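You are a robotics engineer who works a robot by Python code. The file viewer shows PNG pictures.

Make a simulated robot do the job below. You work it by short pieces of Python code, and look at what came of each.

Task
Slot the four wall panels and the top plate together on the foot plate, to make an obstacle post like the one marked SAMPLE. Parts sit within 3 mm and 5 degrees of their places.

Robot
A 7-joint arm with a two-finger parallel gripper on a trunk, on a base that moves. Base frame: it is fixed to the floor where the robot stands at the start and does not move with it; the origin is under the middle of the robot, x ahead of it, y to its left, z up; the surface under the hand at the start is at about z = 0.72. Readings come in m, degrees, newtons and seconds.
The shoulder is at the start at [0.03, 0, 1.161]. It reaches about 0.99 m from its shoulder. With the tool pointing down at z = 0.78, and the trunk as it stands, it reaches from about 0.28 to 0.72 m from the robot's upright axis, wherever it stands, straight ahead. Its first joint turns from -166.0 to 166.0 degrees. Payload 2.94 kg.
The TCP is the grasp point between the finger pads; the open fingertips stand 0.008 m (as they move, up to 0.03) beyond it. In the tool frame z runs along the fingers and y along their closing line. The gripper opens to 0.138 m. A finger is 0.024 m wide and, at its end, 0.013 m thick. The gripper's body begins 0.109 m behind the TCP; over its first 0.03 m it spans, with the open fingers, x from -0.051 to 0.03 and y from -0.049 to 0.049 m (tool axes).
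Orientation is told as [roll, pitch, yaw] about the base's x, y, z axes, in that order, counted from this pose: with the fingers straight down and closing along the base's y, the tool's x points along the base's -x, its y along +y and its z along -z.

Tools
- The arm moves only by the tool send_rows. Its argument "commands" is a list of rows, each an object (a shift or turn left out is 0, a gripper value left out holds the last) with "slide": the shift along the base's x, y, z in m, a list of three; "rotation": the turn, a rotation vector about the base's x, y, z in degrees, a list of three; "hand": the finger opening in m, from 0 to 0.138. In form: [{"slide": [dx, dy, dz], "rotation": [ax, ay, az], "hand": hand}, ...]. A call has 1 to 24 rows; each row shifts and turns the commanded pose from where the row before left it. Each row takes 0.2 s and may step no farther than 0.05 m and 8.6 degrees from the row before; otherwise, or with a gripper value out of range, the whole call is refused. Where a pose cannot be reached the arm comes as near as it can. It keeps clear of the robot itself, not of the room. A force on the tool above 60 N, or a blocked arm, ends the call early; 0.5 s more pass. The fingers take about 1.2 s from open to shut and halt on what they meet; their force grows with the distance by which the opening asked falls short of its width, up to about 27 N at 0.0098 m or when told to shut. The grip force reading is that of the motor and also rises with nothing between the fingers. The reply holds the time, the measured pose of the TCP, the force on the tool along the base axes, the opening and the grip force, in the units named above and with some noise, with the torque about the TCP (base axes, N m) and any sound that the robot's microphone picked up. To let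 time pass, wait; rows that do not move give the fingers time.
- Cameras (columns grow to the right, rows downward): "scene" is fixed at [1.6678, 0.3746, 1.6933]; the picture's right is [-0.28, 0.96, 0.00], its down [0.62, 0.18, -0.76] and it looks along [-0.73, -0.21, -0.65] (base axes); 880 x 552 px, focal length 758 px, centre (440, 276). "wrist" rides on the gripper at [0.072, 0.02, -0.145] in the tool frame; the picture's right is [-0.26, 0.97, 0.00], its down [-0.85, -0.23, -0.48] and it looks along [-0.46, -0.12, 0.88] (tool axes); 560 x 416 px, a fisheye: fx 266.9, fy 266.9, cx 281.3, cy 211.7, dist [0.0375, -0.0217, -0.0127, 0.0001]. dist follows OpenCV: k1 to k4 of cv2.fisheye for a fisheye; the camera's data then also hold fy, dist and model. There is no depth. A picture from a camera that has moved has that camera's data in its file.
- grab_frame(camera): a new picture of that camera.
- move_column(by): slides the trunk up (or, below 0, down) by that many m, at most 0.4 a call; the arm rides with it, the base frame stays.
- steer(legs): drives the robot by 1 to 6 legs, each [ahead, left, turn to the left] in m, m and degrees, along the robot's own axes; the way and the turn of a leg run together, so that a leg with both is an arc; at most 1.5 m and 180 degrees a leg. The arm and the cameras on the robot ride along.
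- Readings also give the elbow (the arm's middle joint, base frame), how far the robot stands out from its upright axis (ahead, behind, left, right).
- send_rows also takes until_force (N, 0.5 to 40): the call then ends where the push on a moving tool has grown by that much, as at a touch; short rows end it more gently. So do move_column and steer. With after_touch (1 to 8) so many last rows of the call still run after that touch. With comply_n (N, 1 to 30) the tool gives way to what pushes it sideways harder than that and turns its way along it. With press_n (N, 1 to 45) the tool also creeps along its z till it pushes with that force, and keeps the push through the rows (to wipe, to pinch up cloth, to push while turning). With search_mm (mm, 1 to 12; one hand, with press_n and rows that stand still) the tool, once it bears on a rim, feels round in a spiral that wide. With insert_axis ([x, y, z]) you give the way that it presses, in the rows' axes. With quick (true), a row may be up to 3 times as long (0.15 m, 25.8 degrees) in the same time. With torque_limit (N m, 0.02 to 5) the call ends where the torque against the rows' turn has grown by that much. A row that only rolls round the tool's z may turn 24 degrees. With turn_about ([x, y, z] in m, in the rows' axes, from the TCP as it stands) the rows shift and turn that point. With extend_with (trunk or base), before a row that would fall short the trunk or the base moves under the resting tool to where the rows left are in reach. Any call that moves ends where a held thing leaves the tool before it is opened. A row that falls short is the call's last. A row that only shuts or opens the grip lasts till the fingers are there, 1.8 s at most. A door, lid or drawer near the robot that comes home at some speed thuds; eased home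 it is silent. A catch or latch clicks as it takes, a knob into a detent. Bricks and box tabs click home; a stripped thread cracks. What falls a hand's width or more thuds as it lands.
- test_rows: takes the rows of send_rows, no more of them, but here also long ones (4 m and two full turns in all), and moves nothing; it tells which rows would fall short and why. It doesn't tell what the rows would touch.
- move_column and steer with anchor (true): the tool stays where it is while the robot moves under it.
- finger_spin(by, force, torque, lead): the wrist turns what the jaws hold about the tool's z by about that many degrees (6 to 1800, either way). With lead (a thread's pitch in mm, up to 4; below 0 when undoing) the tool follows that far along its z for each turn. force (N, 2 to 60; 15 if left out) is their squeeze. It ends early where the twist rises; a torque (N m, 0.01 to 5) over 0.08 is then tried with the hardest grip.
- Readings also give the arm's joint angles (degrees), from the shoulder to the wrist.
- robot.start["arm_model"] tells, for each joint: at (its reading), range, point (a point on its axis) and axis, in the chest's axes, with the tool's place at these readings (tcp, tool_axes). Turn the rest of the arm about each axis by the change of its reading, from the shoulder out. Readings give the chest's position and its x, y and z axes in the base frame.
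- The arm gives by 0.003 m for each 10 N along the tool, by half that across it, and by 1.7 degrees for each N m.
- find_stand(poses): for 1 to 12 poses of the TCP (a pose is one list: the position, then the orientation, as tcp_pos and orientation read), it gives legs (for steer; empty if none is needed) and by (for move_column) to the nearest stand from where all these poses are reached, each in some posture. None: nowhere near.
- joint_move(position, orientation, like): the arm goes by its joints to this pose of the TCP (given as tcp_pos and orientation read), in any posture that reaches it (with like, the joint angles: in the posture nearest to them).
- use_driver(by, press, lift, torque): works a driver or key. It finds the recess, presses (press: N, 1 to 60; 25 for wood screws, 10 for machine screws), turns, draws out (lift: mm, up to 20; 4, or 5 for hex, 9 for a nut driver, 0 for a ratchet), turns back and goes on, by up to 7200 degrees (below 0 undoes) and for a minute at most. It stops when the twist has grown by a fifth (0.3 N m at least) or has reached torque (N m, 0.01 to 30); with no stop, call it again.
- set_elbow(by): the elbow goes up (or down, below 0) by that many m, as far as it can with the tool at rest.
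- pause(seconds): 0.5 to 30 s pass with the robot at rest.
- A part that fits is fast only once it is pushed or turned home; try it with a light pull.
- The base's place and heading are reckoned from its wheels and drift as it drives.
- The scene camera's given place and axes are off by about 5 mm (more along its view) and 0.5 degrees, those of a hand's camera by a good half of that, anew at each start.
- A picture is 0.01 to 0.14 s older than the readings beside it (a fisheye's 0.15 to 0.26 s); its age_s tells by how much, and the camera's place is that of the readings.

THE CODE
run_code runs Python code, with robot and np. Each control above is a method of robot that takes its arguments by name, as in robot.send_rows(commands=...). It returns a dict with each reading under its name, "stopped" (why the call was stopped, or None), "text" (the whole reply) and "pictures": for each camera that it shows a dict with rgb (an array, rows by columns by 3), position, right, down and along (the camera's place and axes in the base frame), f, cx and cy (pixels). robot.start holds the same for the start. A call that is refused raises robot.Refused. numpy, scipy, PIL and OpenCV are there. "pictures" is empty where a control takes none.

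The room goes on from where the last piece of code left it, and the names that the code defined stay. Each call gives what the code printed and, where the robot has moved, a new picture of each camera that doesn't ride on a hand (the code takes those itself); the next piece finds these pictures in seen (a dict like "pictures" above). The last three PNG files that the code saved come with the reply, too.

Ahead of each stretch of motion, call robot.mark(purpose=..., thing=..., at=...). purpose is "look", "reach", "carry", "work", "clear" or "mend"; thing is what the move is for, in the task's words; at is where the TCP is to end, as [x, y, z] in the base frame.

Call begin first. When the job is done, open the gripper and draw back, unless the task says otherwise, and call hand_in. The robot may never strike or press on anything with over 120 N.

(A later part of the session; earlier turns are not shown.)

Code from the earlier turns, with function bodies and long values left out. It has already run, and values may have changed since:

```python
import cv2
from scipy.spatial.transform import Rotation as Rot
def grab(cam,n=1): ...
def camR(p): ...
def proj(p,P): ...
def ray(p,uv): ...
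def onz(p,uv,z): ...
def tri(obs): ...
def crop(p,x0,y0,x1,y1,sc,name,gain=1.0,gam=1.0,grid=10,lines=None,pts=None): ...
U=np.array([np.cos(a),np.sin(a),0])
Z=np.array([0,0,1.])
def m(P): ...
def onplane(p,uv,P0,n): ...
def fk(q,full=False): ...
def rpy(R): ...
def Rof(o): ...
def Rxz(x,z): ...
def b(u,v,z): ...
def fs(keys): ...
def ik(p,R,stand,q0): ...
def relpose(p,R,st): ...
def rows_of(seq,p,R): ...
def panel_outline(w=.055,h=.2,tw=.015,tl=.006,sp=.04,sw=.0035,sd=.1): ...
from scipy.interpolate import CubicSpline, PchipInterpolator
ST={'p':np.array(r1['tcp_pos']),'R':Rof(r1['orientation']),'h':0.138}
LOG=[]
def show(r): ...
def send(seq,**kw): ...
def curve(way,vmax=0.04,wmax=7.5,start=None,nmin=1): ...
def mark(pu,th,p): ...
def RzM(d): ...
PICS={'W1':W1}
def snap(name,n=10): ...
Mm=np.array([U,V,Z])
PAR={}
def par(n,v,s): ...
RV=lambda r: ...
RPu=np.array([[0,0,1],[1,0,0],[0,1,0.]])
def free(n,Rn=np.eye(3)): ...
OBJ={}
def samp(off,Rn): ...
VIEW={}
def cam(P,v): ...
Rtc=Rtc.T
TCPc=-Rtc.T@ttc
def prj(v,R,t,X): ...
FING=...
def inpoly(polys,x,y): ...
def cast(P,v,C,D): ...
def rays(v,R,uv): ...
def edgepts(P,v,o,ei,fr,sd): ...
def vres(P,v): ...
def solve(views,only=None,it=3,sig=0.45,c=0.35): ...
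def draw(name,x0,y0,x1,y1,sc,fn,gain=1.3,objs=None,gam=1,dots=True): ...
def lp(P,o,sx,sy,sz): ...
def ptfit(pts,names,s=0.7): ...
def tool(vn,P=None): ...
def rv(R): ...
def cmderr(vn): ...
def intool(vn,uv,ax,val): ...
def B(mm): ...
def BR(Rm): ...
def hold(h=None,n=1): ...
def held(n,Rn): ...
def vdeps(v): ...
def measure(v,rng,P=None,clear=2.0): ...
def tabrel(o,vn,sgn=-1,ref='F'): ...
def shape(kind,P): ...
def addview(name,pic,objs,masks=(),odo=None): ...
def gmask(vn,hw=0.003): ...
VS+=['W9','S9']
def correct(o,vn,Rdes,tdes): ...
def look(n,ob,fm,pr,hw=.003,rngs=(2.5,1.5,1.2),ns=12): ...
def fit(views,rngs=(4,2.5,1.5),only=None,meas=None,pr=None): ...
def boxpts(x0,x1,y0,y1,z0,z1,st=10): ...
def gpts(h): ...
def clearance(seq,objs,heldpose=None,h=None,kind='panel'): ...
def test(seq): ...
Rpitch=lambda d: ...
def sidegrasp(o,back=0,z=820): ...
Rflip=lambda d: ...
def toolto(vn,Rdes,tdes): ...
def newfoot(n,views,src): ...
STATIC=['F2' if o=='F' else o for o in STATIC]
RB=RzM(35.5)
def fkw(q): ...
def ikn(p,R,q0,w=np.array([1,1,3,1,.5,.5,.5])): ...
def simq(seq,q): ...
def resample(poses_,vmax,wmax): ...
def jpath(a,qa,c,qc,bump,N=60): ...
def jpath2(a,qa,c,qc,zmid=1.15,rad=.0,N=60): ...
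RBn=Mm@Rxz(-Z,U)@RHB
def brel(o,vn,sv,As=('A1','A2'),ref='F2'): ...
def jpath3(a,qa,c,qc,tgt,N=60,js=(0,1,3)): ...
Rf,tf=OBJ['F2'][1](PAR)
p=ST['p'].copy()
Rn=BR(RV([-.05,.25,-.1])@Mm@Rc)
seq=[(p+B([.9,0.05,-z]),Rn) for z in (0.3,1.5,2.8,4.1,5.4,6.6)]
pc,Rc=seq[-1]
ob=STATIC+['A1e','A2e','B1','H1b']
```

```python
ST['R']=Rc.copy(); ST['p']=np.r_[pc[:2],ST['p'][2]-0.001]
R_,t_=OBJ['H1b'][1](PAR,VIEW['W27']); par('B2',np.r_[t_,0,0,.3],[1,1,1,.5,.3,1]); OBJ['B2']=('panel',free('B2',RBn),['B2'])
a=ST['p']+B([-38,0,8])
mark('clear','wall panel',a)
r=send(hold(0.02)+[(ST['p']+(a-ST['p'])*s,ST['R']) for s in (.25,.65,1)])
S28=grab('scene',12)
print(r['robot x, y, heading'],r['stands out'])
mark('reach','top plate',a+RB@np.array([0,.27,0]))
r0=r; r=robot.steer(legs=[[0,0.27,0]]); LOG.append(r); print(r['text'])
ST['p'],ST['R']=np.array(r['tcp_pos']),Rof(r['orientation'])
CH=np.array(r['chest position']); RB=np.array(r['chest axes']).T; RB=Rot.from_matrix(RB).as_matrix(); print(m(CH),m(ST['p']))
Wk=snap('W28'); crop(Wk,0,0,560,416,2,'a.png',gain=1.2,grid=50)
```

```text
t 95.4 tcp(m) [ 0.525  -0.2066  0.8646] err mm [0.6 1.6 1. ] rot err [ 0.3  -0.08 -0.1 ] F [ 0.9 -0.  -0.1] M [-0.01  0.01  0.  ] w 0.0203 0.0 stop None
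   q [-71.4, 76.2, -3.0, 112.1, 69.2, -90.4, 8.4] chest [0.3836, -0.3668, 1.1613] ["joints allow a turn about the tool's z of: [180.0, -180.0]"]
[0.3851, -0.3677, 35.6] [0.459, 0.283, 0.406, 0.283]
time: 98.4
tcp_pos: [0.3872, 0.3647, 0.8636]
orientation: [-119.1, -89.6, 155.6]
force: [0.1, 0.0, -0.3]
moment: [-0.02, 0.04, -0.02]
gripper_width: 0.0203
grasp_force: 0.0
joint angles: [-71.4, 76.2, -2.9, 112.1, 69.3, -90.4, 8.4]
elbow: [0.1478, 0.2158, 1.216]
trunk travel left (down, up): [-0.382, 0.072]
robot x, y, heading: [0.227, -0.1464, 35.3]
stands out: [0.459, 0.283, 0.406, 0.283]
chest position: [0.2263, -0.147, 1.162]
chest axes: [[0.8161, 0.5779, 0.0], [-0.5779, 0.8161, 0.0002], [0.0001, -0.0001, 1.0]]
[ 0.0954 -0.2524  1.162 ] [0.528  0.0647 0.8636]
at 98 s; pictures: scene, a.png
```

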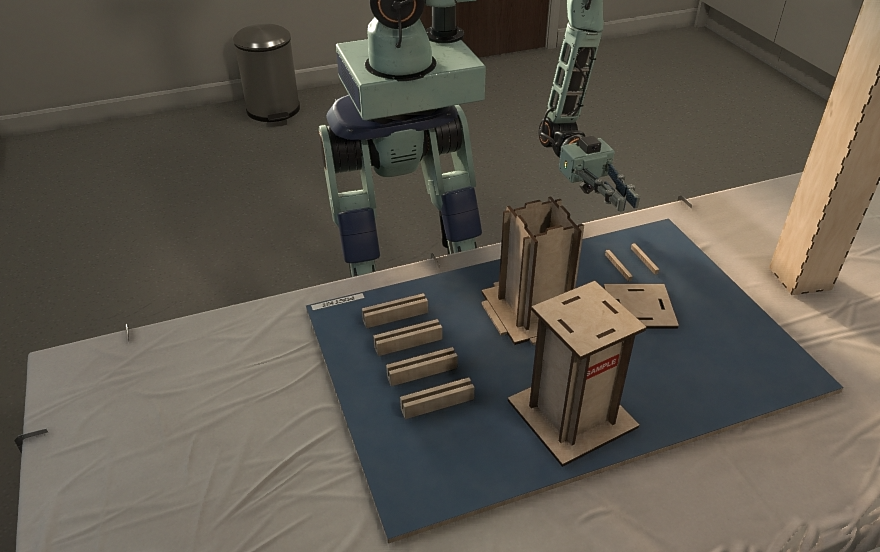

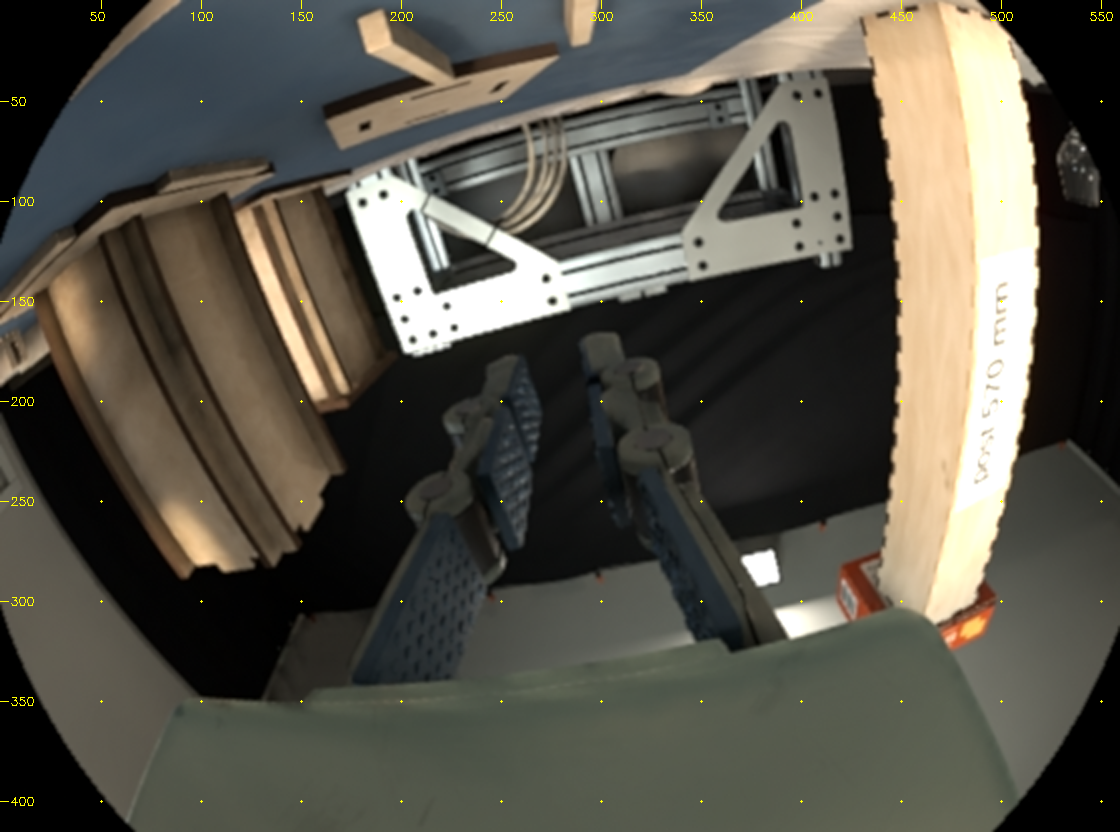

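```python
def tool(vn,P=None):
    P=P or PAR; v=VIEW[vn] if isinstance(vn,str) else vn; n=P['n'+v['name']]
    R,t=RV(n[3:])@v['R0']@Rtc.T, v['t0']+v['R0']@TCPc+n[:3]
    if v.get('odo'):
        o=P[v['odo']]; Ro=RV([0,0,o[2]]); c=np.array([640,-160,0.]); t=Ro@(t-c)+c+[o[0],o[1],0]; R=Ro@R
    return R,t
_vd=vdeps
def vdeps(v):
    s=_vd(v)
    if v.get('tv') and VIEW[v['tv']].get('odo'): s.add(VIEW[v['tv']]['odo'])
    return s
def toodo(R,t):
    o=PAR['odo1']; Ro=RV([0,0,o[2]]); c=np.array([640,-160,0.]); return B(Ro.T@(np.array(t)-c-[o[0],o[1],0])+c),BR(Ro.T@R)
def look(n,ob,fm,pr,hw=.003,rngs=(2.5,1.5,1.2),ns=12):
    Wk=snap('W%d'%n); Sk=grab('scene',ns); PICS['S%d'%n]=Sk
    addview('W%d'%n,Wk,ob,fm,'odo1'); addview('S%d'%n,Sk,ob,gmask('W%d'%n,hw)); VIEW['S%d'%n]['tv']='W%d'%n
    VS.extend(['W%d'%n,'S%d'%n]); fit(VS,rngs,meas=VS[-2:],pr=pr+['nW%d'%n]); print('cmderr',cmderr('W%d'%n))
def gmask(vn,hw=0.003):
    R,t=tool(vn); v=VIEW['S0']; out=[]; y=hw*1e3; bx=lambda x0,x1,y0,y1,z0,z1:[(a,b_,c_) for a in (x0,x1) for b_ in (y0,y1) for c_ in (z0,z1)]
    L=[bx(-55,35,-53,53,-290,-105),bx(30,100,-5,45,-190,-135)]
    for s in (1,-1): L+=[bx(-16,16,s*(y-3),s*(y+17),-10,34 if y<30 else 22),bx(-17,17,s*(y-2),s*(y+24),-65,-5),bx(-17,17,s*(y-2),s*(y+24),-65,-55)+bx(-17,17,s*20,s*50,-112,-105)]
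    return [cv2.convexHull(np.round(prj(v,*cam(PAR,v),np.array(c)@R.T+t)).astype(np.int32))[:,0] for c in L]
par('odo1',[0,0,0],[8,8,.8])
for n in ('A1','A2'):
    par(n+'f',PAR[n+'e'],[.5,.5,.3,.1,.2,.5]); OBJ[n+'f']=('panel',free(n+'f',RPu),[n+'f'])
par('B1f',PAR['B1'],[.5,.5,.3,.2,.1,.5]); OBJ['B1f']=('panel',free('B1f',RBn),['B1f'])
WALLS=['A1f','A2f','B1f','B2']; ob=STATIC+WALLS
addview('W28',PICS['W28'],ob,FING[14],'odo1'); addview('S28',grab('scene',12),ob,gmask('W28',.01)); VS+=['W28','S28']
ptfit([('W28','T',(-1,-1,1),(162.5,57)),('W28','T',(1,-1,1),(170,74.5)),('W28','T',(-1,1,1),(279,27.5))],['odo1'])
fit(VS,(4,2.5,1.2),meas=VS[-2:],pr=['odo1','nW28','T']+WALLS)
RTm=lambda yaw:RV([0,0,yaw])@Mm@Rxz(-U,-Z)
pre=toodo(RTm(PAR['T'][5]),[PAR['T'][0],PAR['T'][1],790])
qn=np.array(LOG[-1]['joint angles']); qc=ikn(*pre,[-26,72,0,60,0,48,0]); print(qc.round(0))
a=(ST['p'],ST['R'])
tg=PchipInterpolator([0,.5,.85,1],[m(a[0]),[.63,.04,.845],[.69,.023,.81],m(pre[0])])
jp=jpath3(a,qn,pre,qc,tg); seqT=resample(jp,.03,7); print(len(seqT))
seqT=[(s[0],s[1],float(h)) for s,h in zip(seqT,np.linspace(.03,.13,len(seqT)))]
for x in seqT[::2]: print(m(x[0]).round(3),m(x[1][:,2]).round(2))
clearance(seqT,WALLS+['ST','T']); print(simq(seqT,qn)[::2].round(0))
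r=test(seqT+[toodo(RTm(PAR['T'][5]),[PAR['T'][0],PAR['T'][1],748]),toodo(RTm(-10),[690,0,1000]),toodo(RTm(0),[634,-166,1000]),toodo(RTm(0),[634,-166,950])])
draw('W28',0,0,300,300,4,'a.png',gain=1.2)
```

```text
[ 0.3  1.8 -0.2 -1.  -0.1 -0.8]
odo1 [-0.65 -0.72  0.22]
{'W28': (462, 0.06), 'S28': (643, 0.06)}
odo1 [ 1.8  -1.02  0.05] +- [0.81 0.75 0.09]
nW28 [ 0.01 -0.01 -0.39 -0.06  0.05  0.  ] +- [0.7  0.7  0.21 0.03 0.04 0.07]
T [699.44  20.53 728.     0.05   0.05 -20.27] +- [ 0.16  0.16 10.    0.03  0.03  0.06]
A1f [ 593.92 -166.74  839.44    0.01   -0.15    0.37] +- [0.34 0.35 0.24 0.09 0.12 0.31]
A2f [ 673.21 -165.95  839.25    0.06    0.12    0.21] +- [0.35 0.31 0.26 0.09 0.15 0.35]
B1f [ 633.81 -126.29  839.77    0.16   -0.02    0.85] +- [0.34 0.29 0.25 0.11 0.09 0.23]
B2 [ 634.56 -206.67  839.92    0.02   -0.05    0.49] +- [0.56 0.49 0.6  0.16 0.23 0.3 ]
[-27.  68.  -1.  62.   1.  49.  45.]
17
[0.535 0.064 0.863] [ 1.    0.   -0.05]
[0.557 0.062 0.862] [ 0.97  0.   -0.24]
[0.572 0.057 0.859] [ 0.9   0.02 -0.43]
[0.588 0.052 0.855] [ 0.8   0.06 -0.59]
[0.611 0.046 0.849] [ 0.68  0.12 -0.73]
[0.644 0.036 0.84 ] [ 0.51  0.18 -0.84]
[0.674 0.027 0.825] [ 0.3   0.2  -0.93]
[0.691 0.026 0.804] [ 0.11  0.12 -0.99]
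[0.698 0.021 0.79 ] [ 0. -0. -1.]
table:32 table:46 table:61 table:77 table:93 T:90 T:83 T:75 T:67 T:59 A1f:51 T:48 A2f:40 T:40 T:37 T:37 T:39
[[-71.  74.  -3. 113.  68. -87.   9.]
 [-66.  66.  -3. 118.  63. -75.  13.]
 [-61.  58.  -4. 121.  56. -62.  16.]
 [-54.  52.  -4. 122.  49. -47.  21.]
 [-46.  48.  -4. 119.  40. -31.  26.]
 [-37.  47.  -4. 111.  25. -11.  36.]
 [-26.  52.   0.  96.  13.  11.  41.]
 [-26.  60.  -0.  78.   7.  34.  42.]
 [-27.  68.  -0.  62.   0.  49.  46.]]
every row is in reach
at 98 s; pictures: scene, a.png
```

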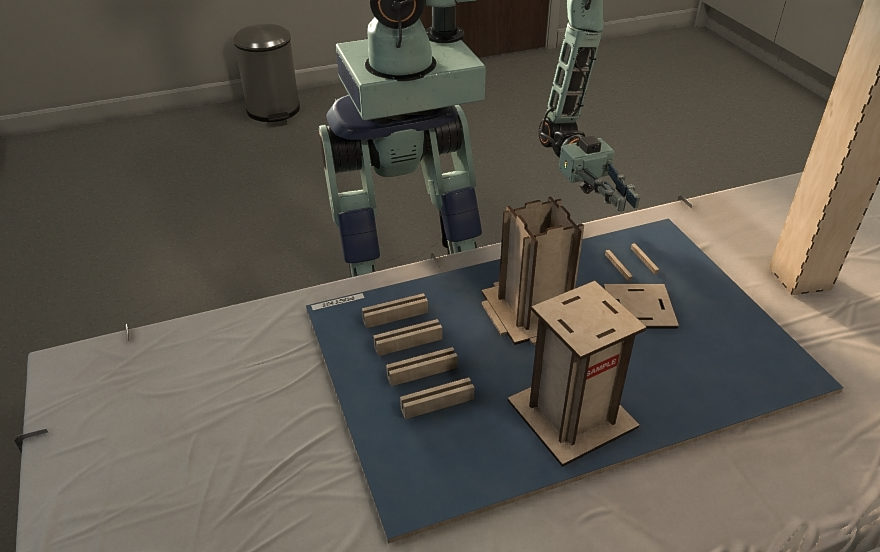

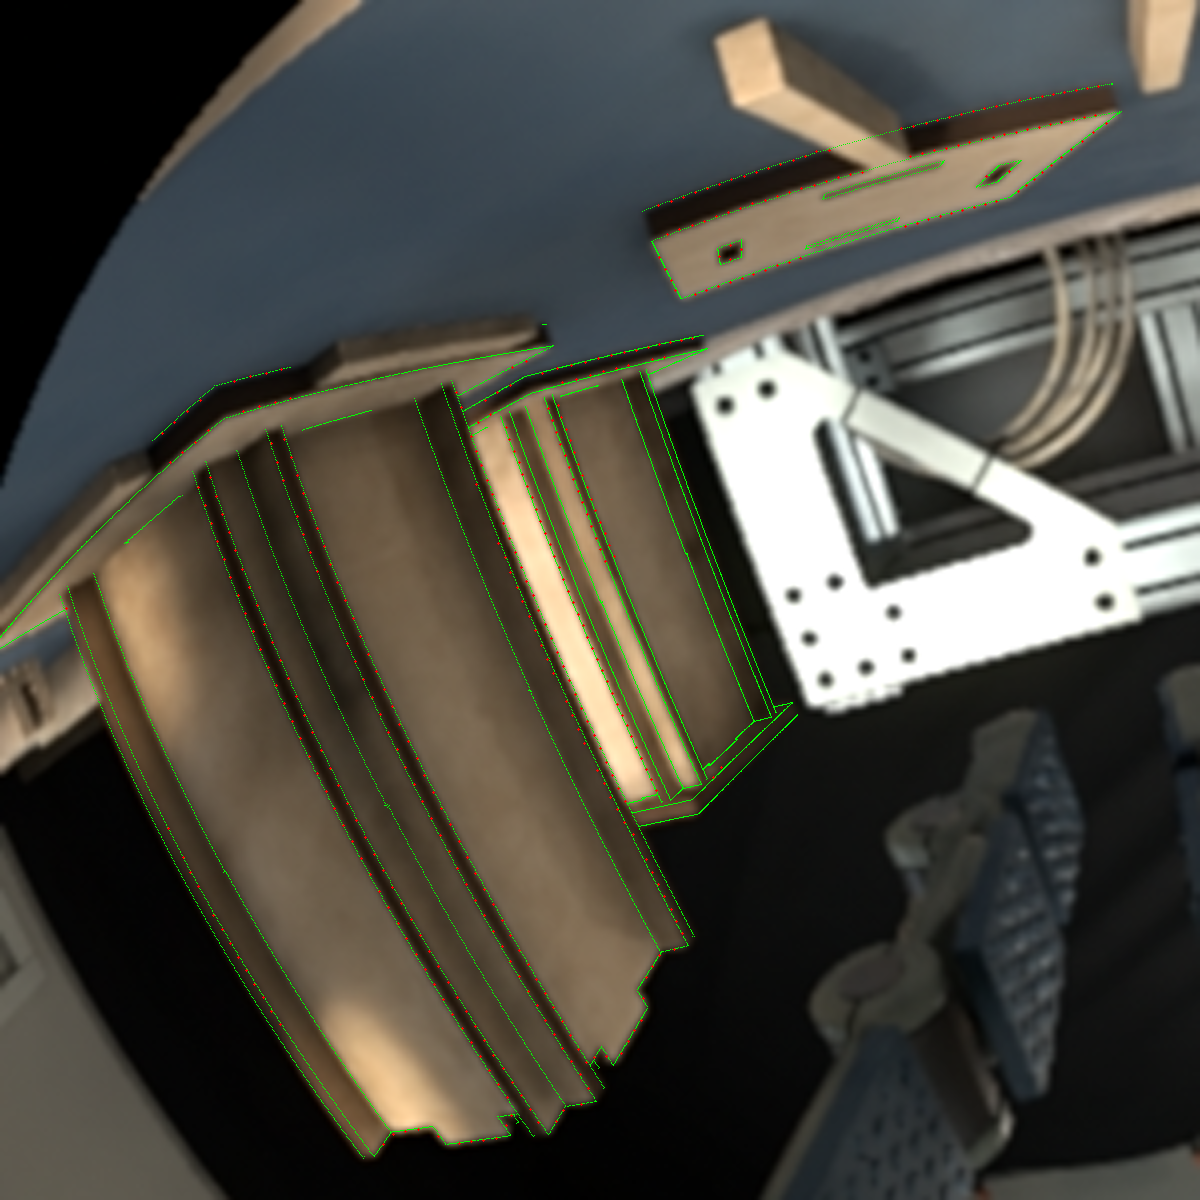

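```python
seqT=[(s[0],s[1],float(h)) for s,h in zip(seqT,np.linspace(.027,.126,len(seqT)))]
mark('reach','top plate',toodo(RTm(0),[PAR['T'][0],PAR['T'][1],750])[0])
r=send(seqT+[seqT[-1]]*2)
FING[126]=[[(185,200),(205,240),(185,280),(167,320),(168,350),(128,350),(98,290),(135,230)],[(368,150),(397,148),(438,168),(452,196),(488,203),(482,270),(455,310),(398,315),(415,255),(370,198)]]
look(29,ob,FING[126],['odo1','T']+WALLS,hw=.063,rngs=(4,2.5,1.2))
Rt,tt=tool('W29'); R_,t_=OBJ['T'][1](PAR); print(R_.T@(tt-t_),rv(Rt@RTm(PAR['T'][5]).T))
draw('W29',60,60,500,340,3,'a.png',gain=1.2); crop(PICS['S29'],590,220,700,335,9,'b.png',gain=1.3)
```

```text
t 102.5 tcp(m) [0.6989 0.0202 0.7913] err mm [ 1.1 -1.3  1.3] rot err [ 0.2   0.25 -0.08] F [ 0.6 -0.7 -0.7] M [ 0.02  0.02 -0.02] w 0.1265 0.1 stop None
   q [-38.0, 70.6, -23.4, 61.9, 28.4, 52.8, 31.1] chest [0.2262, -0.1466, 1.162] ['mean force: [0.01, -0.27, 0.16]', "joints allow a turn about the tool's z of: [150.0, -240.0]"]
{'W29': (302, 0.07), 'S29': (630, 0.06)}
odo1 [ 0.94 -1.79  0.05] +- [0.56 0.53 0.06]
T [699.38  20.59 728.     0.05   0.05 -20.24] +- [ 0.16  0.16 10.    0.03  0.03  0.05]
A1f [ 594.05 -166.94  839.53    0.03   -0.11    0.26] +- [0.25 0.22 0.21 0.08 0.08 0.24]
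A2f [ 673.51 -166.19  839.38    0.06    0.1     0.02] +- [0.29 0.23 0.23 0.08 0.13 0.26]
B1f [ 633.82 -126.32  839.77    0.14   -0.03    0.84] +- [0.23 0.23 0.23 0.1  0.08 0.19]
B2 [ 634.63 -206.77  839.96    0.     -0.05    0.58] +- [0.53 0.43 0.56 0.14 0.22 0.24]
nW29 [-0.74 -0.81  1.04 -0.06  0.03  0.01] +- [0.52 0.51 0.21 0.05 0.05 0.06]
cmderr (array([ 1.26, -2.8 ,  1.39]), array([ 0.14,  0.12, -0.13]))
[ 0.3042 -1.8406 55.1286] [ 0.1423  0.1209 -0.2125]
at 102 s; pictures: scene, a.png, b.png
```

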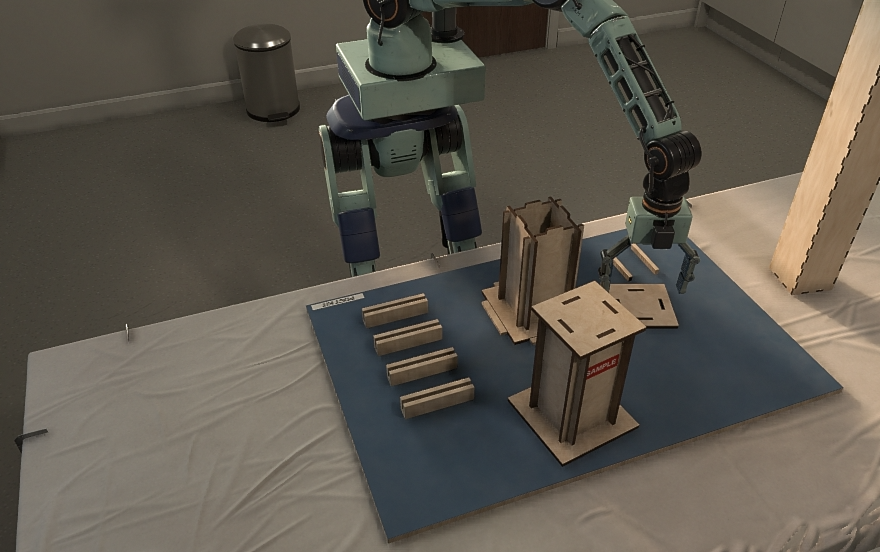

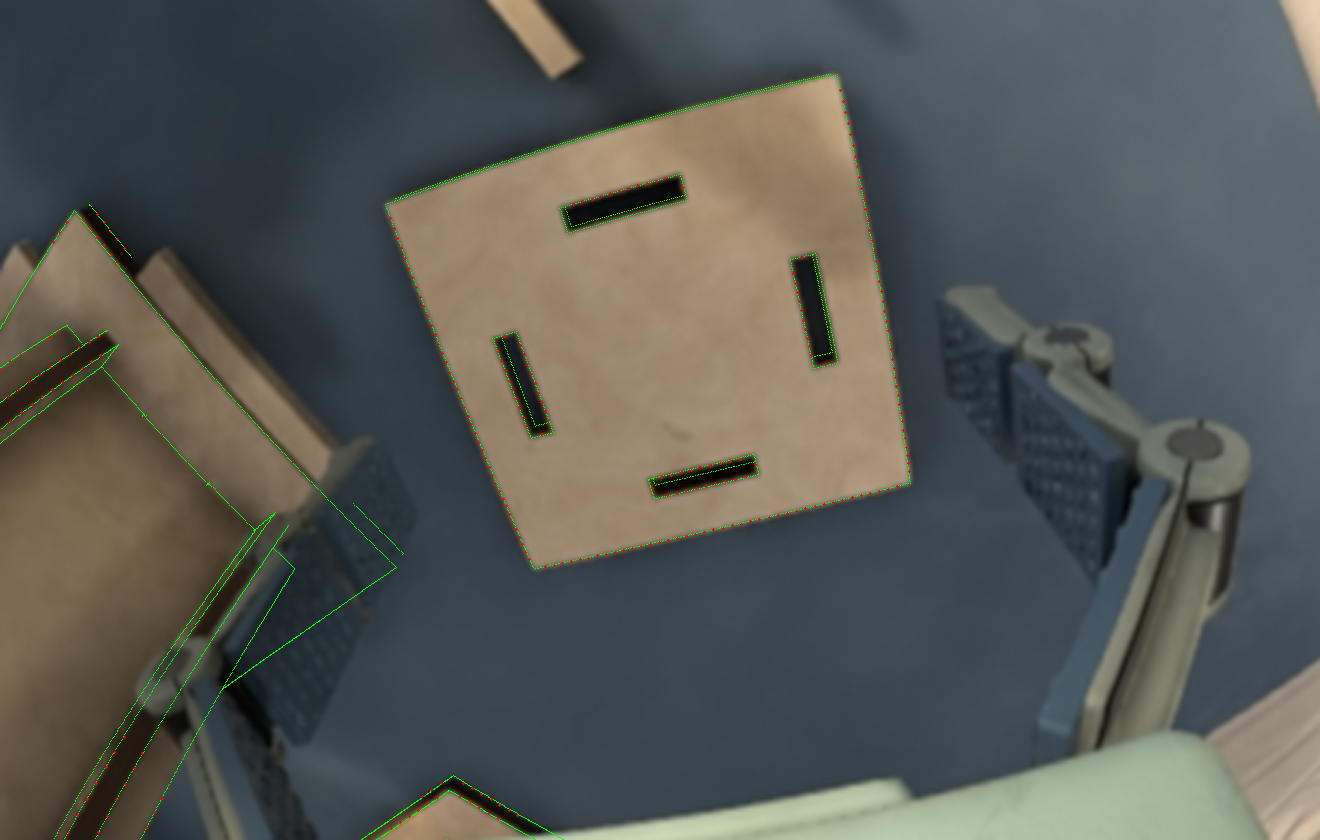

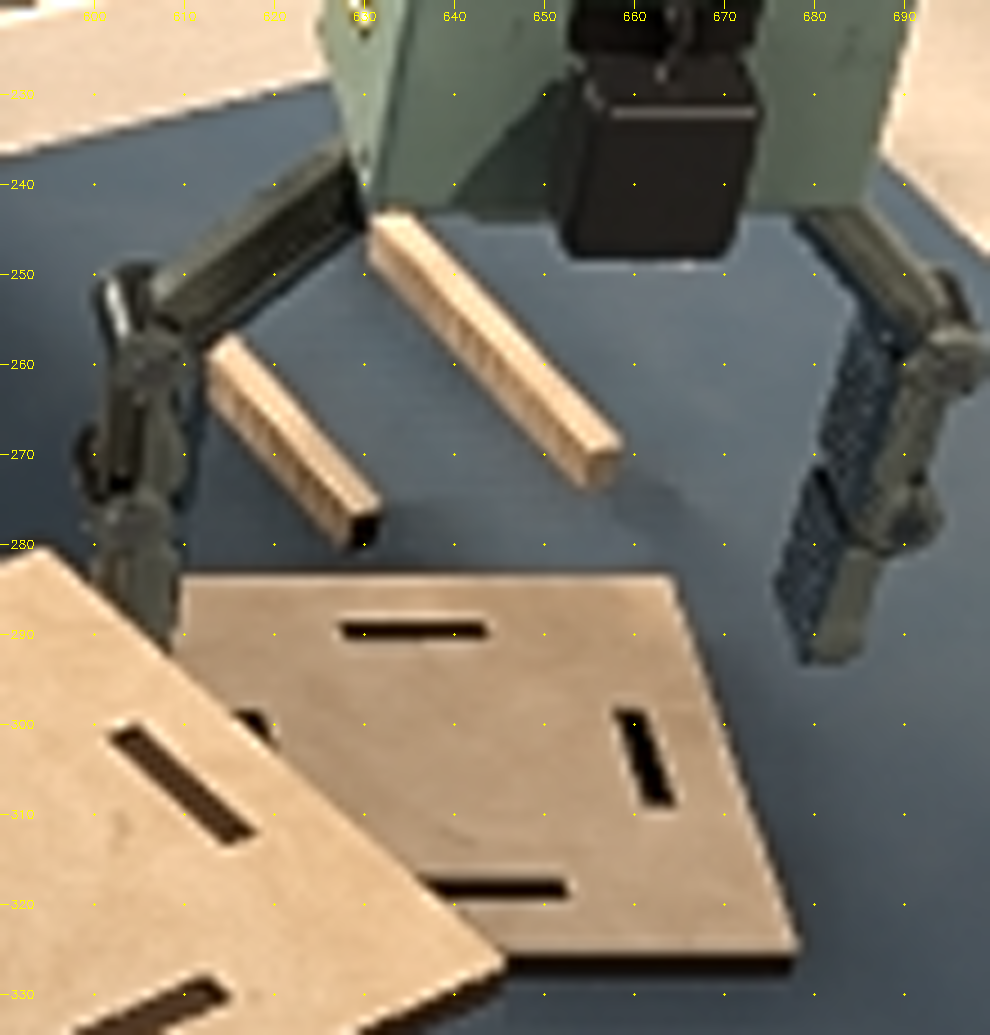

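```python
for uv,x,y in [((372.2,159.5),12,63.2),((186.2,206.2),12,-63.2),((198.8,232.8),-12,-63.2)]: print(intool('W29',uv,0,x),intool('W29',uv,1,y))
v=VIEW['S29'];Rc_,C_=cam(PAR,v);Rt,tt=tool('W29')
for uv,x in [((678.5,293.2),-12),((675.6,285.5),12)]:
    d=Rt.T@rays(v,Rc_,np.array([uv]))[0];c=Rt.T@(C_-tt); print(c+d*(x-c[0])/d[0])
print('138',intool('W0',(176,210.5),1,-69),intool('W0',(382.3,159.5),1,69))
# knuckle centres
for vn,uv in [('W0',(476.5,211)),('W29',(457.5,207.5)),('W2',(395.5,205)),('W3',(344,213.5))]: print(vn,intool(vn,uv,0,14))
```

```text
[12.  63.9 10.2] [13.  63.2  7.7]
[ 12.  -62.2   9.6] [ 11.3 -63.2  11.4]
[-12. -64.  13.] [-11.2 -63.2  11.4]
[-12.      63.8496  14.0723]
[12.     64.5206 16.2546]
138 [ 12.3 -69.    6.2] [12.4 69.   5.3]
W0 [ 14.   83.4 -70.6]
W29 [ 14.   77.6 -64.9]
W2 [ 14.   55.1 -51.8]
W3 [ 14.   33.2 -48.8]
at 102 s; pictures: none, as the robot has not moved
```

```python
R_,t_=OBJ['T'][1](PAR)
pc,Rc=toolto('W29',RTm(PAR['T'][5]),t_+[0,0,13.3])
mark('reach','top plate',pc)
seq=[(pc+B([0,0,z]),Rc) for z in (36,25,15,8,3,0,0)]
r=send(seq)
if abs(r['force'][2])<2.5 and not r['stopped']:
    r=send(hold(0.10,2))
    RHT=(RTm(0)).T
    par('HT',[0,0,13.3,0,0,0],[2,.7,2,1,2,.4]); OBJ['HT']=('top',held('HT',RHT),['HT'])
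    FING[116]=[[(193,195),(211,236),(193,280),(175,320),(175,350),(130,350),(105,285),(142,225)],[(360,150),(390,148),(430,168),(444,194),(478,201),(474,270),(450,310),(394,315),(407,255),(362,198)]]
    ob=[o for o in STATIC if o!='T']+WALLS+['HT']
    look(30,ob,FING[116],['odo1','HT'],hw=.058,rngs=(4,2.5,1.2))
    draw('W30',60,60,500,340,3,'a.png',gain=1.3); crop(PICS['S30'],590,220,700,335,9,'b.png',gain=1.3)
```

```text
t 104.0 tcp(m) [0.6985 0.0224 0.7493] err mm [ 0.4 -1.   1.1] rot err [ 0.07 -0.07 -0.29] F [-0.4 -0.1 -0.3] M [0.02 0.02 0.  ] w 0.1265 0.1 stop None
   q [-37.6, 75.4, -22.5, 59.2, 28.7, 50.0, 31.8] chest [0.2261, -0.1466, 1.162] ["joints allow a turn about the tool's z of: [150.0, -240.0]"]
t 105.0 tcp(m) [0.6993 0.0217 0.7511] err mm [ 1.2 -1.6  2.9] rot err [-0.02 -0.03 -0.29] F [ 0.2 -0.6  2.5] M [-0.01  0.08 -0.04] w 0.1159 26.9 stop None
   q [-37.6, 75.3, -22.6, 59.2, 28.6, 50.2, 31.8] chest [0.2259, -0.1469, 1.162] ['mean force: [0.03, -0.45, 1.96]', "joints allow a turn about the tool's z of: [150.0, -240.0]"]
{'W30': (254, 0.06), 'S30': (619, 0.06)}
odo1 [ 0.91 -1.97  0.02] +- [0.47 0.45 0.06]
HT [ 0.44  0.31 14.27 -0.02  0.31 -0.21] +- [0.15 0.11 0.19 0.14 0.09 0.06]
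nW30 [ 0.08 -0.39 -0.85  0.   -0.03 -0.02] +- [0.44 0.43 0.29 0.06 0.06 0.06]
cmderr (array([ 1.13, -3.77,  2.32]), array([ 0.01, -0.13, -0.36]))
at 105 s; pictures: scene, a.png, b.png
```

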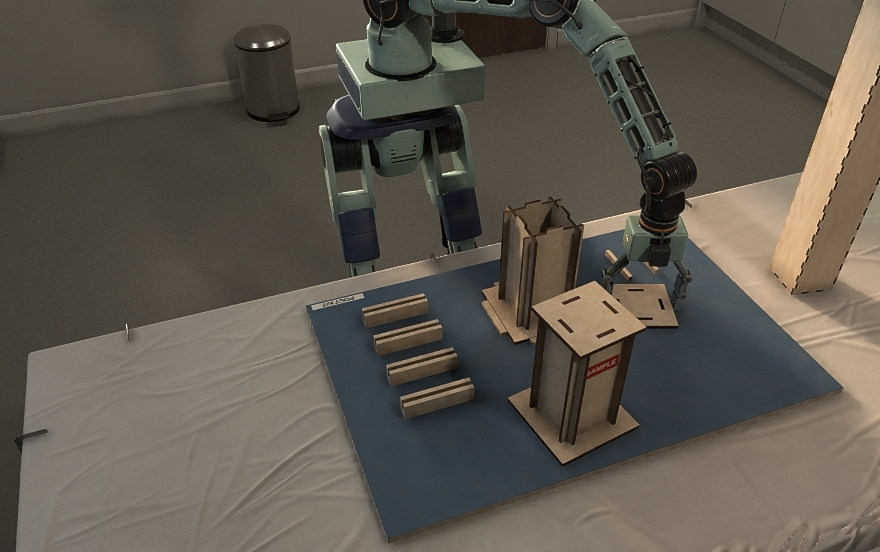

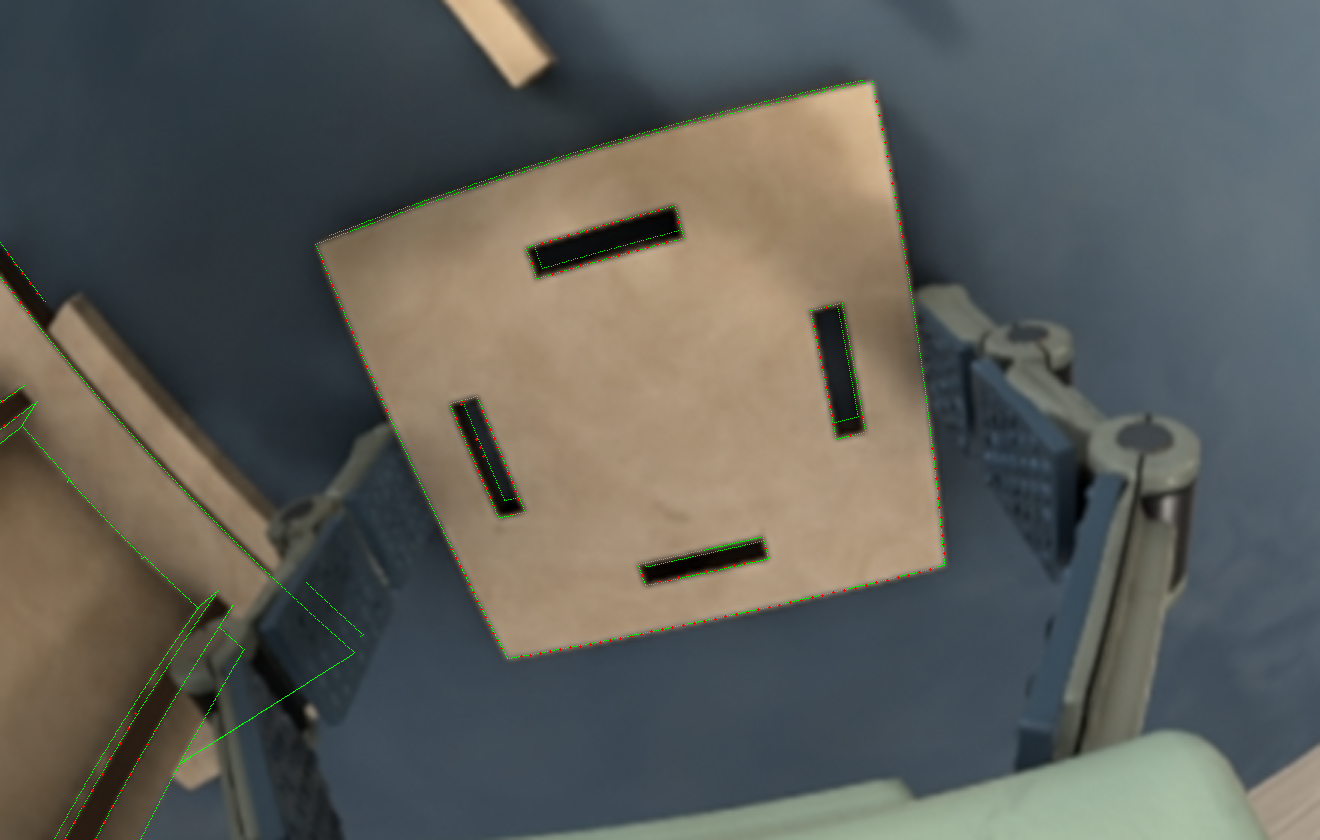

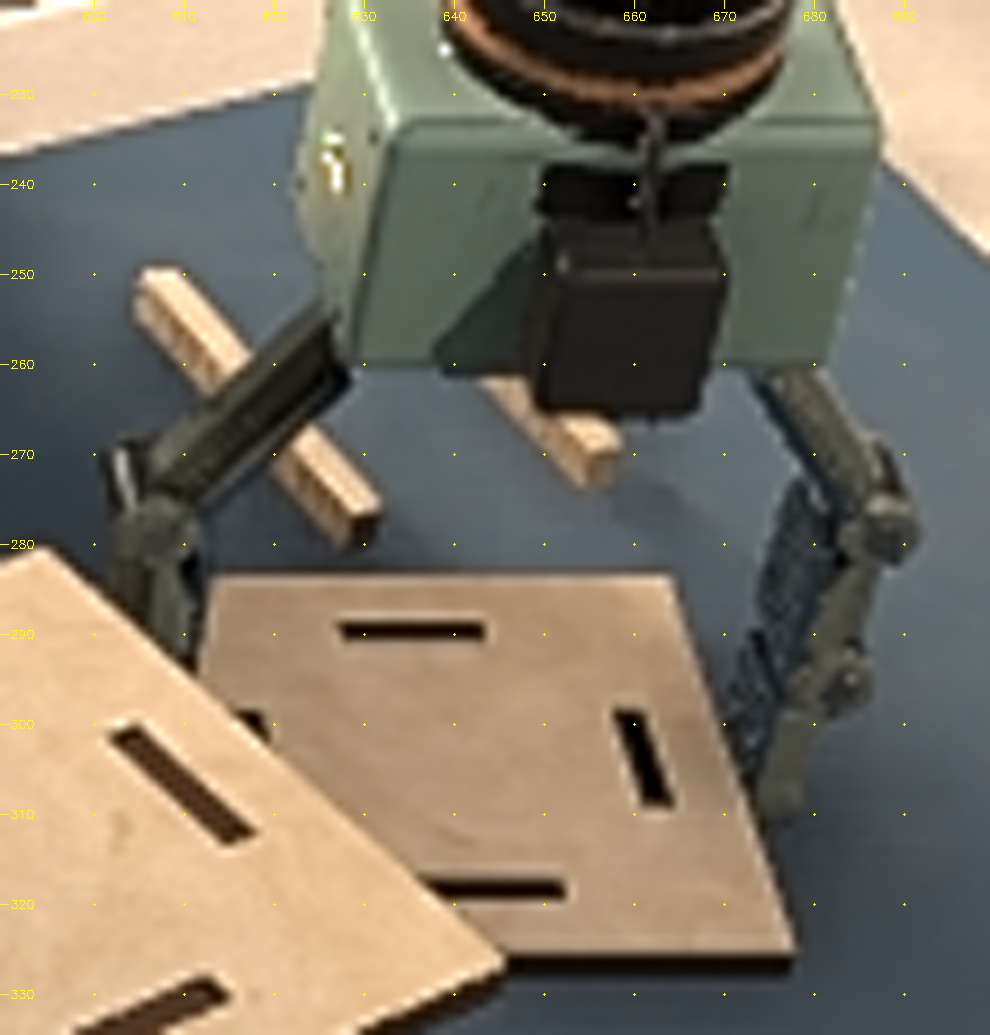

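```python
hv=toodo(RTm(0.6),[634.0,-165.5,975.5]); p=ST['p'].copy()
way=[(p+B([0,0,25]),ST['R']),toodo(RTm(-12),[690,12,900]),toodo(RTm(-5),[670,-20,990]),toodo(RTm(0),[645,-120,1003]),toodo(RTm(.6),[635,-161,990]),hv]
seq=curve(way,vmax=.03); seq=[(p+B([0,0,5]),ST['R'])]+seq
clearance(seq,WALLS+['ST'],(RHT,np.array([0,0,14.3])),h=.116,kind='top')
mark('carry','top plate',hv[0]+B([0,0,-17.5]))
r=send(seq+[seq[-1]]*2)
par('HT2',PAR['HT'],[.5,.3,.7,.5,1,.2]); OBJ['HT2']=('top',held('HT2',RHT),['HT2'])
ob=[o for o in STATIC if o!='T']+WALLS+['HT2']
look(31,ob,FING[116],['odo1','HT2']+WALLS,hw=.058,rngs=(4,2.5,1.2))
def toprel(o,vn,W=None):
    R,t=OBJ[o][1](PAR,VIEW[vn]); Rf,tf=OBJ['F2'][1](PAR); print('plate in foot',(Rf.T@(t-tf)).round(2),rv(Rf.T@R).round(2)); T=[]
    for w,s in zip(W or WALLS,(1,1,-1,-1)):
        Rw,tw=OBJ[w][1](PAR); T.append(Rf.T@(tw+Rw@[0,s*108,0]-tf))
    T=np.array(T); print(T.round(2),T.mean(0)); return T
T=toprel('HT2','W31')
draw('W31',60,40,500,340,3,'a.png',gain=1.2); draw('S31',470,140,620,350,6,'b.png',gain=1.4)
```

```text
table:5 table:15 table:45 A2f:53 A2f:50 A2f:47 A2f:43 A2f:37 A2f:34 A2f:34 A2f:32 B1f:34 B1f:36 B1f:35 B2:23 B2:9
t 108.8 tcp(m) [ 0.6333 -0.1663  0.9756] err mm [ 0.3 -2.8  0.1] rot err [-0.3  -0.   -0.08] F [-0.1  0.2  0. ] M [ 0.   -0.01  0.  ] w 0.1159 26.5 stop None
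   q [-30.0, 35.7, -26.2, 96.4, 18.6, 52.5, -4.9] chest [0.2261, -0.1466, 1.1617] ['mean force: [-0.3, -0.19, -1.05]', "joints allow a turn about the tool's z of: [210.0, -220.0]"]
{'W31': (262, 0.08), 'S31': (593, 0.05)}
odo1 [ 1.11 -1.96  0.05] +- [0.41 0.39 0.05]
HT2 [ 0.43  0.31 14.25  0.    0.3  -0.24] +- [0.15 0.1  0.18 0.12 0.09 0.06]
A1f [ 594.08 -166.93  839.57    0.04   -0.08    0.28] +- [0.23 0.21 0.2  0.07 0.08 0.22]
A2f [ 673.64 -166.22  839.43    0.06    0.06    0.08] +- [0.26 0.21 0.21 0.08 0.11 0.23]
B1f [ 633.84 -126.34  839.77    0.13   -0.04    0.83] +- [0.19 0.19 0.21 0.09 0.07 0.15]
B2 [ 634.68 -206.84  840.02   -0.01   -0.05    0.62] +- [0.52 0.39 0.54 0.13 0.21 0.2 ]
nW31 [ 0.41  0.07  0.04  0.06 -0.06  0.02] +- [0.41 0.39 0.28 0.05 0.05 0.05]
cmderr (array([ 0.95, -3.78, -0.25]), array([-0.27,  0.1 , -0.11]))
plate in foot [ -0.2   -0.75 224.71] [-0.29  0.39  0.32]
[[-39.85  -0.43 211.28]
 [ 39.98  -0.28 211.16]
 [  0.26  39.73 211.48]
 [  0.54 -40.52 211.74]] [  0.2334  -0.3727 211.4159]
at 109 s; pictures: scene, a.png, b.png
```

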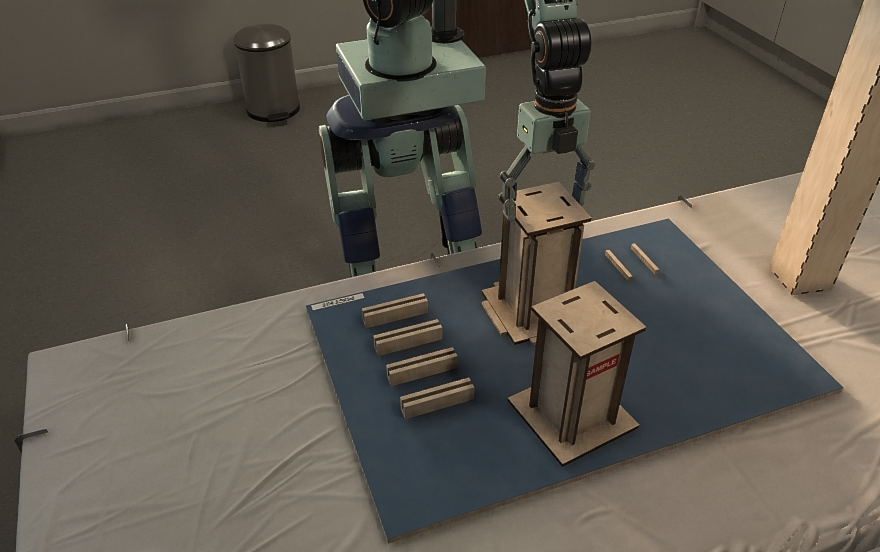

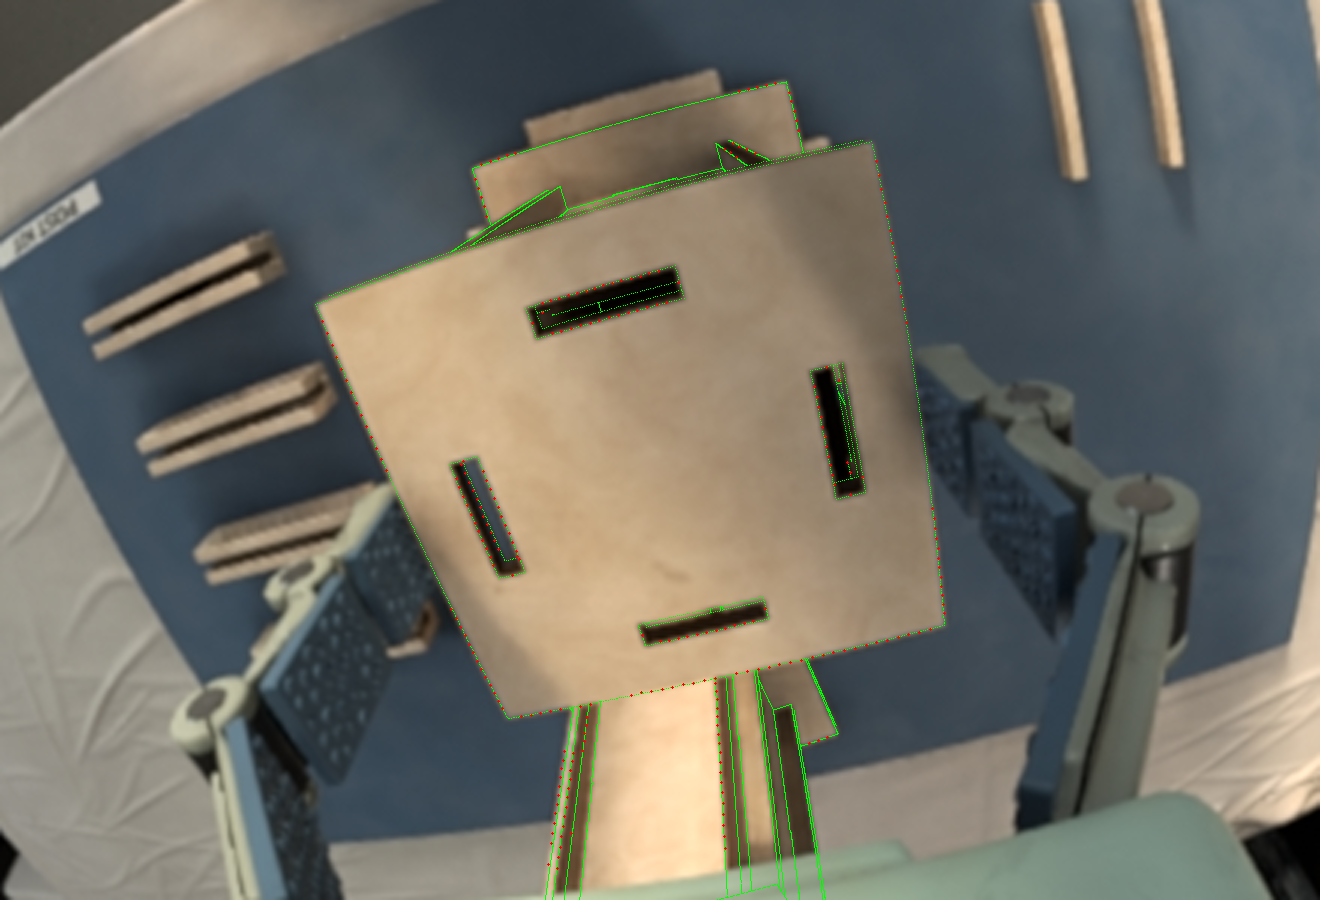

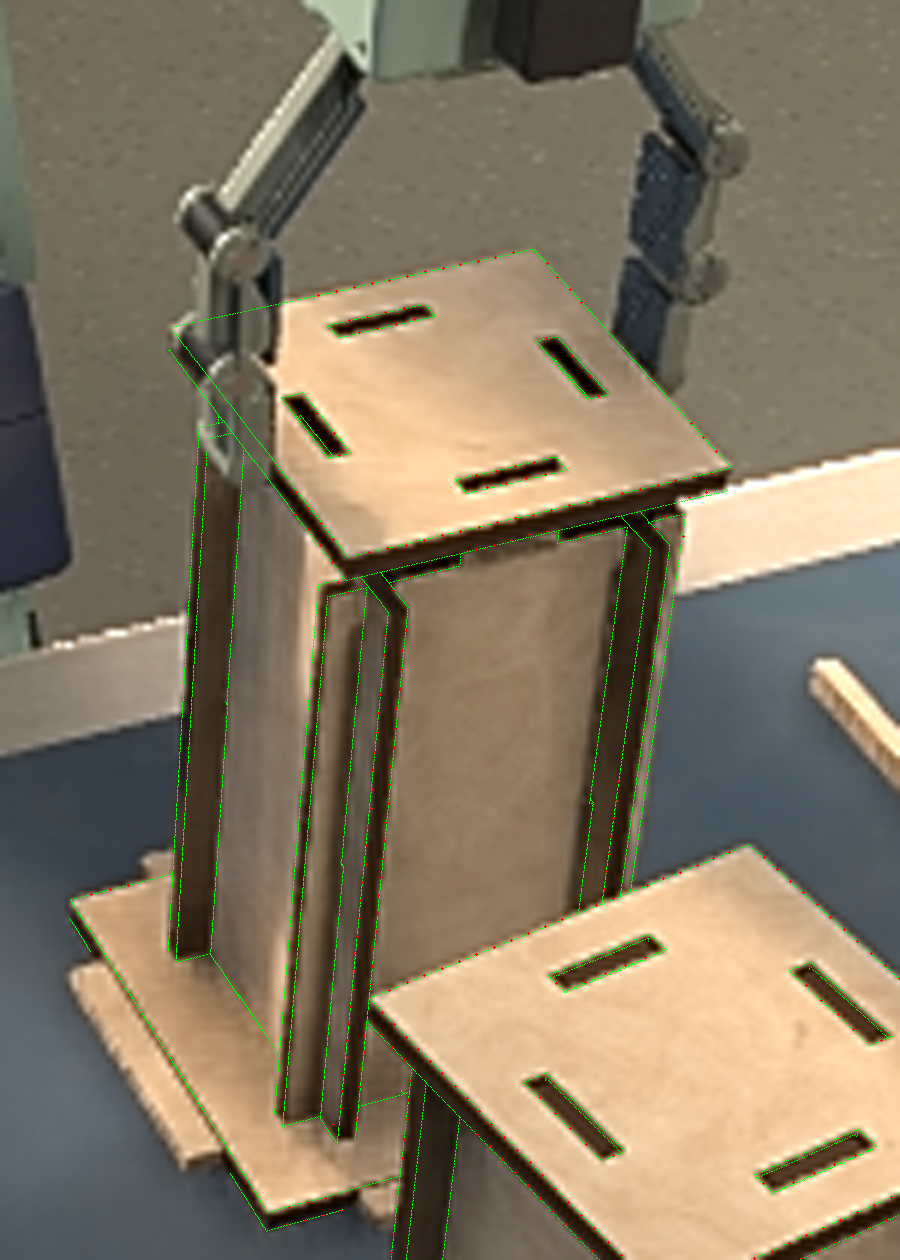

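```python
Rf,tf=OBJ['F2'][1](PAR)
pc,Rc=correct('HT2','W31',Rf@RV([0,0,.12]),tf+Rf@[0.15,-0.3,221.5])
seq=[(pc,Rc)]+[(pc+B([0,0,-z]),Rc) for z in [3]+list(np.linspace(5,14.8,8))]
r=send(seq+[seq[-1]]*2,until_force=6)
look(32,ob,FING[116],['HT2'],hw=.058,rngs=(3,2,1.2)); T=toprel('HT2','W32')
crop(PICS['W32'],130,50,430,300,4,'a.png',gain=1.3,grid=0,gam=.8); crop(PICS['S32'],470,150,660,360,5,'b.png',gain=1.3,grid=0)
```

```text
t 111.3 tcp(m) [ 0.6323 -0.163   0.9584] err mm [-1.   0.2  0.9] rot err [-0.09  0.29  0.13] F [ 0.   0.2 -0.6] M [-0.04  0.03 -0.06] w 0.1159 26.8 stop None
   q [-29.2, 37.1, -25.2, 97.0, 19.7, 50.1, -5.7] chest [0.2261, -0.1466, 1.1617] ['mean force: [-0.42, -0.16, -0.5]', "joints allow a turn about the tool's z of: [210.0, -220.0]"]
{'W32': (239, 0.1), 'S32': (567, 0.05)}
HT2 [ 0.44  0.3  14.27 -0.01  0.27 -0.24] +- [0.14 0.1  0.17 0.09 0.07 0.05]
nW32 [-0.66 -0.4   0.45 -0.03 -0.02 -0.02] +- [0.37 0.35 0.26 0.05 0.05 0.05]
cmderr (array([ 1.91, -3.37,  1.08]), array([-0.06,  0.29,  0.11]))
plate in foot [  1.06   0.14 208.03] [0.23 0.16 0.33]
[[-39.85  -0.44 211.3 ]
 [ 39.98  -0.29 211.17]
 [  0.31  39.69 211.53]
 [  0.57 -40.51 211.74]] [  0.2491  -0.3886 211.4342]
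at 111 s; pictures: scene, a.png, b.png
```

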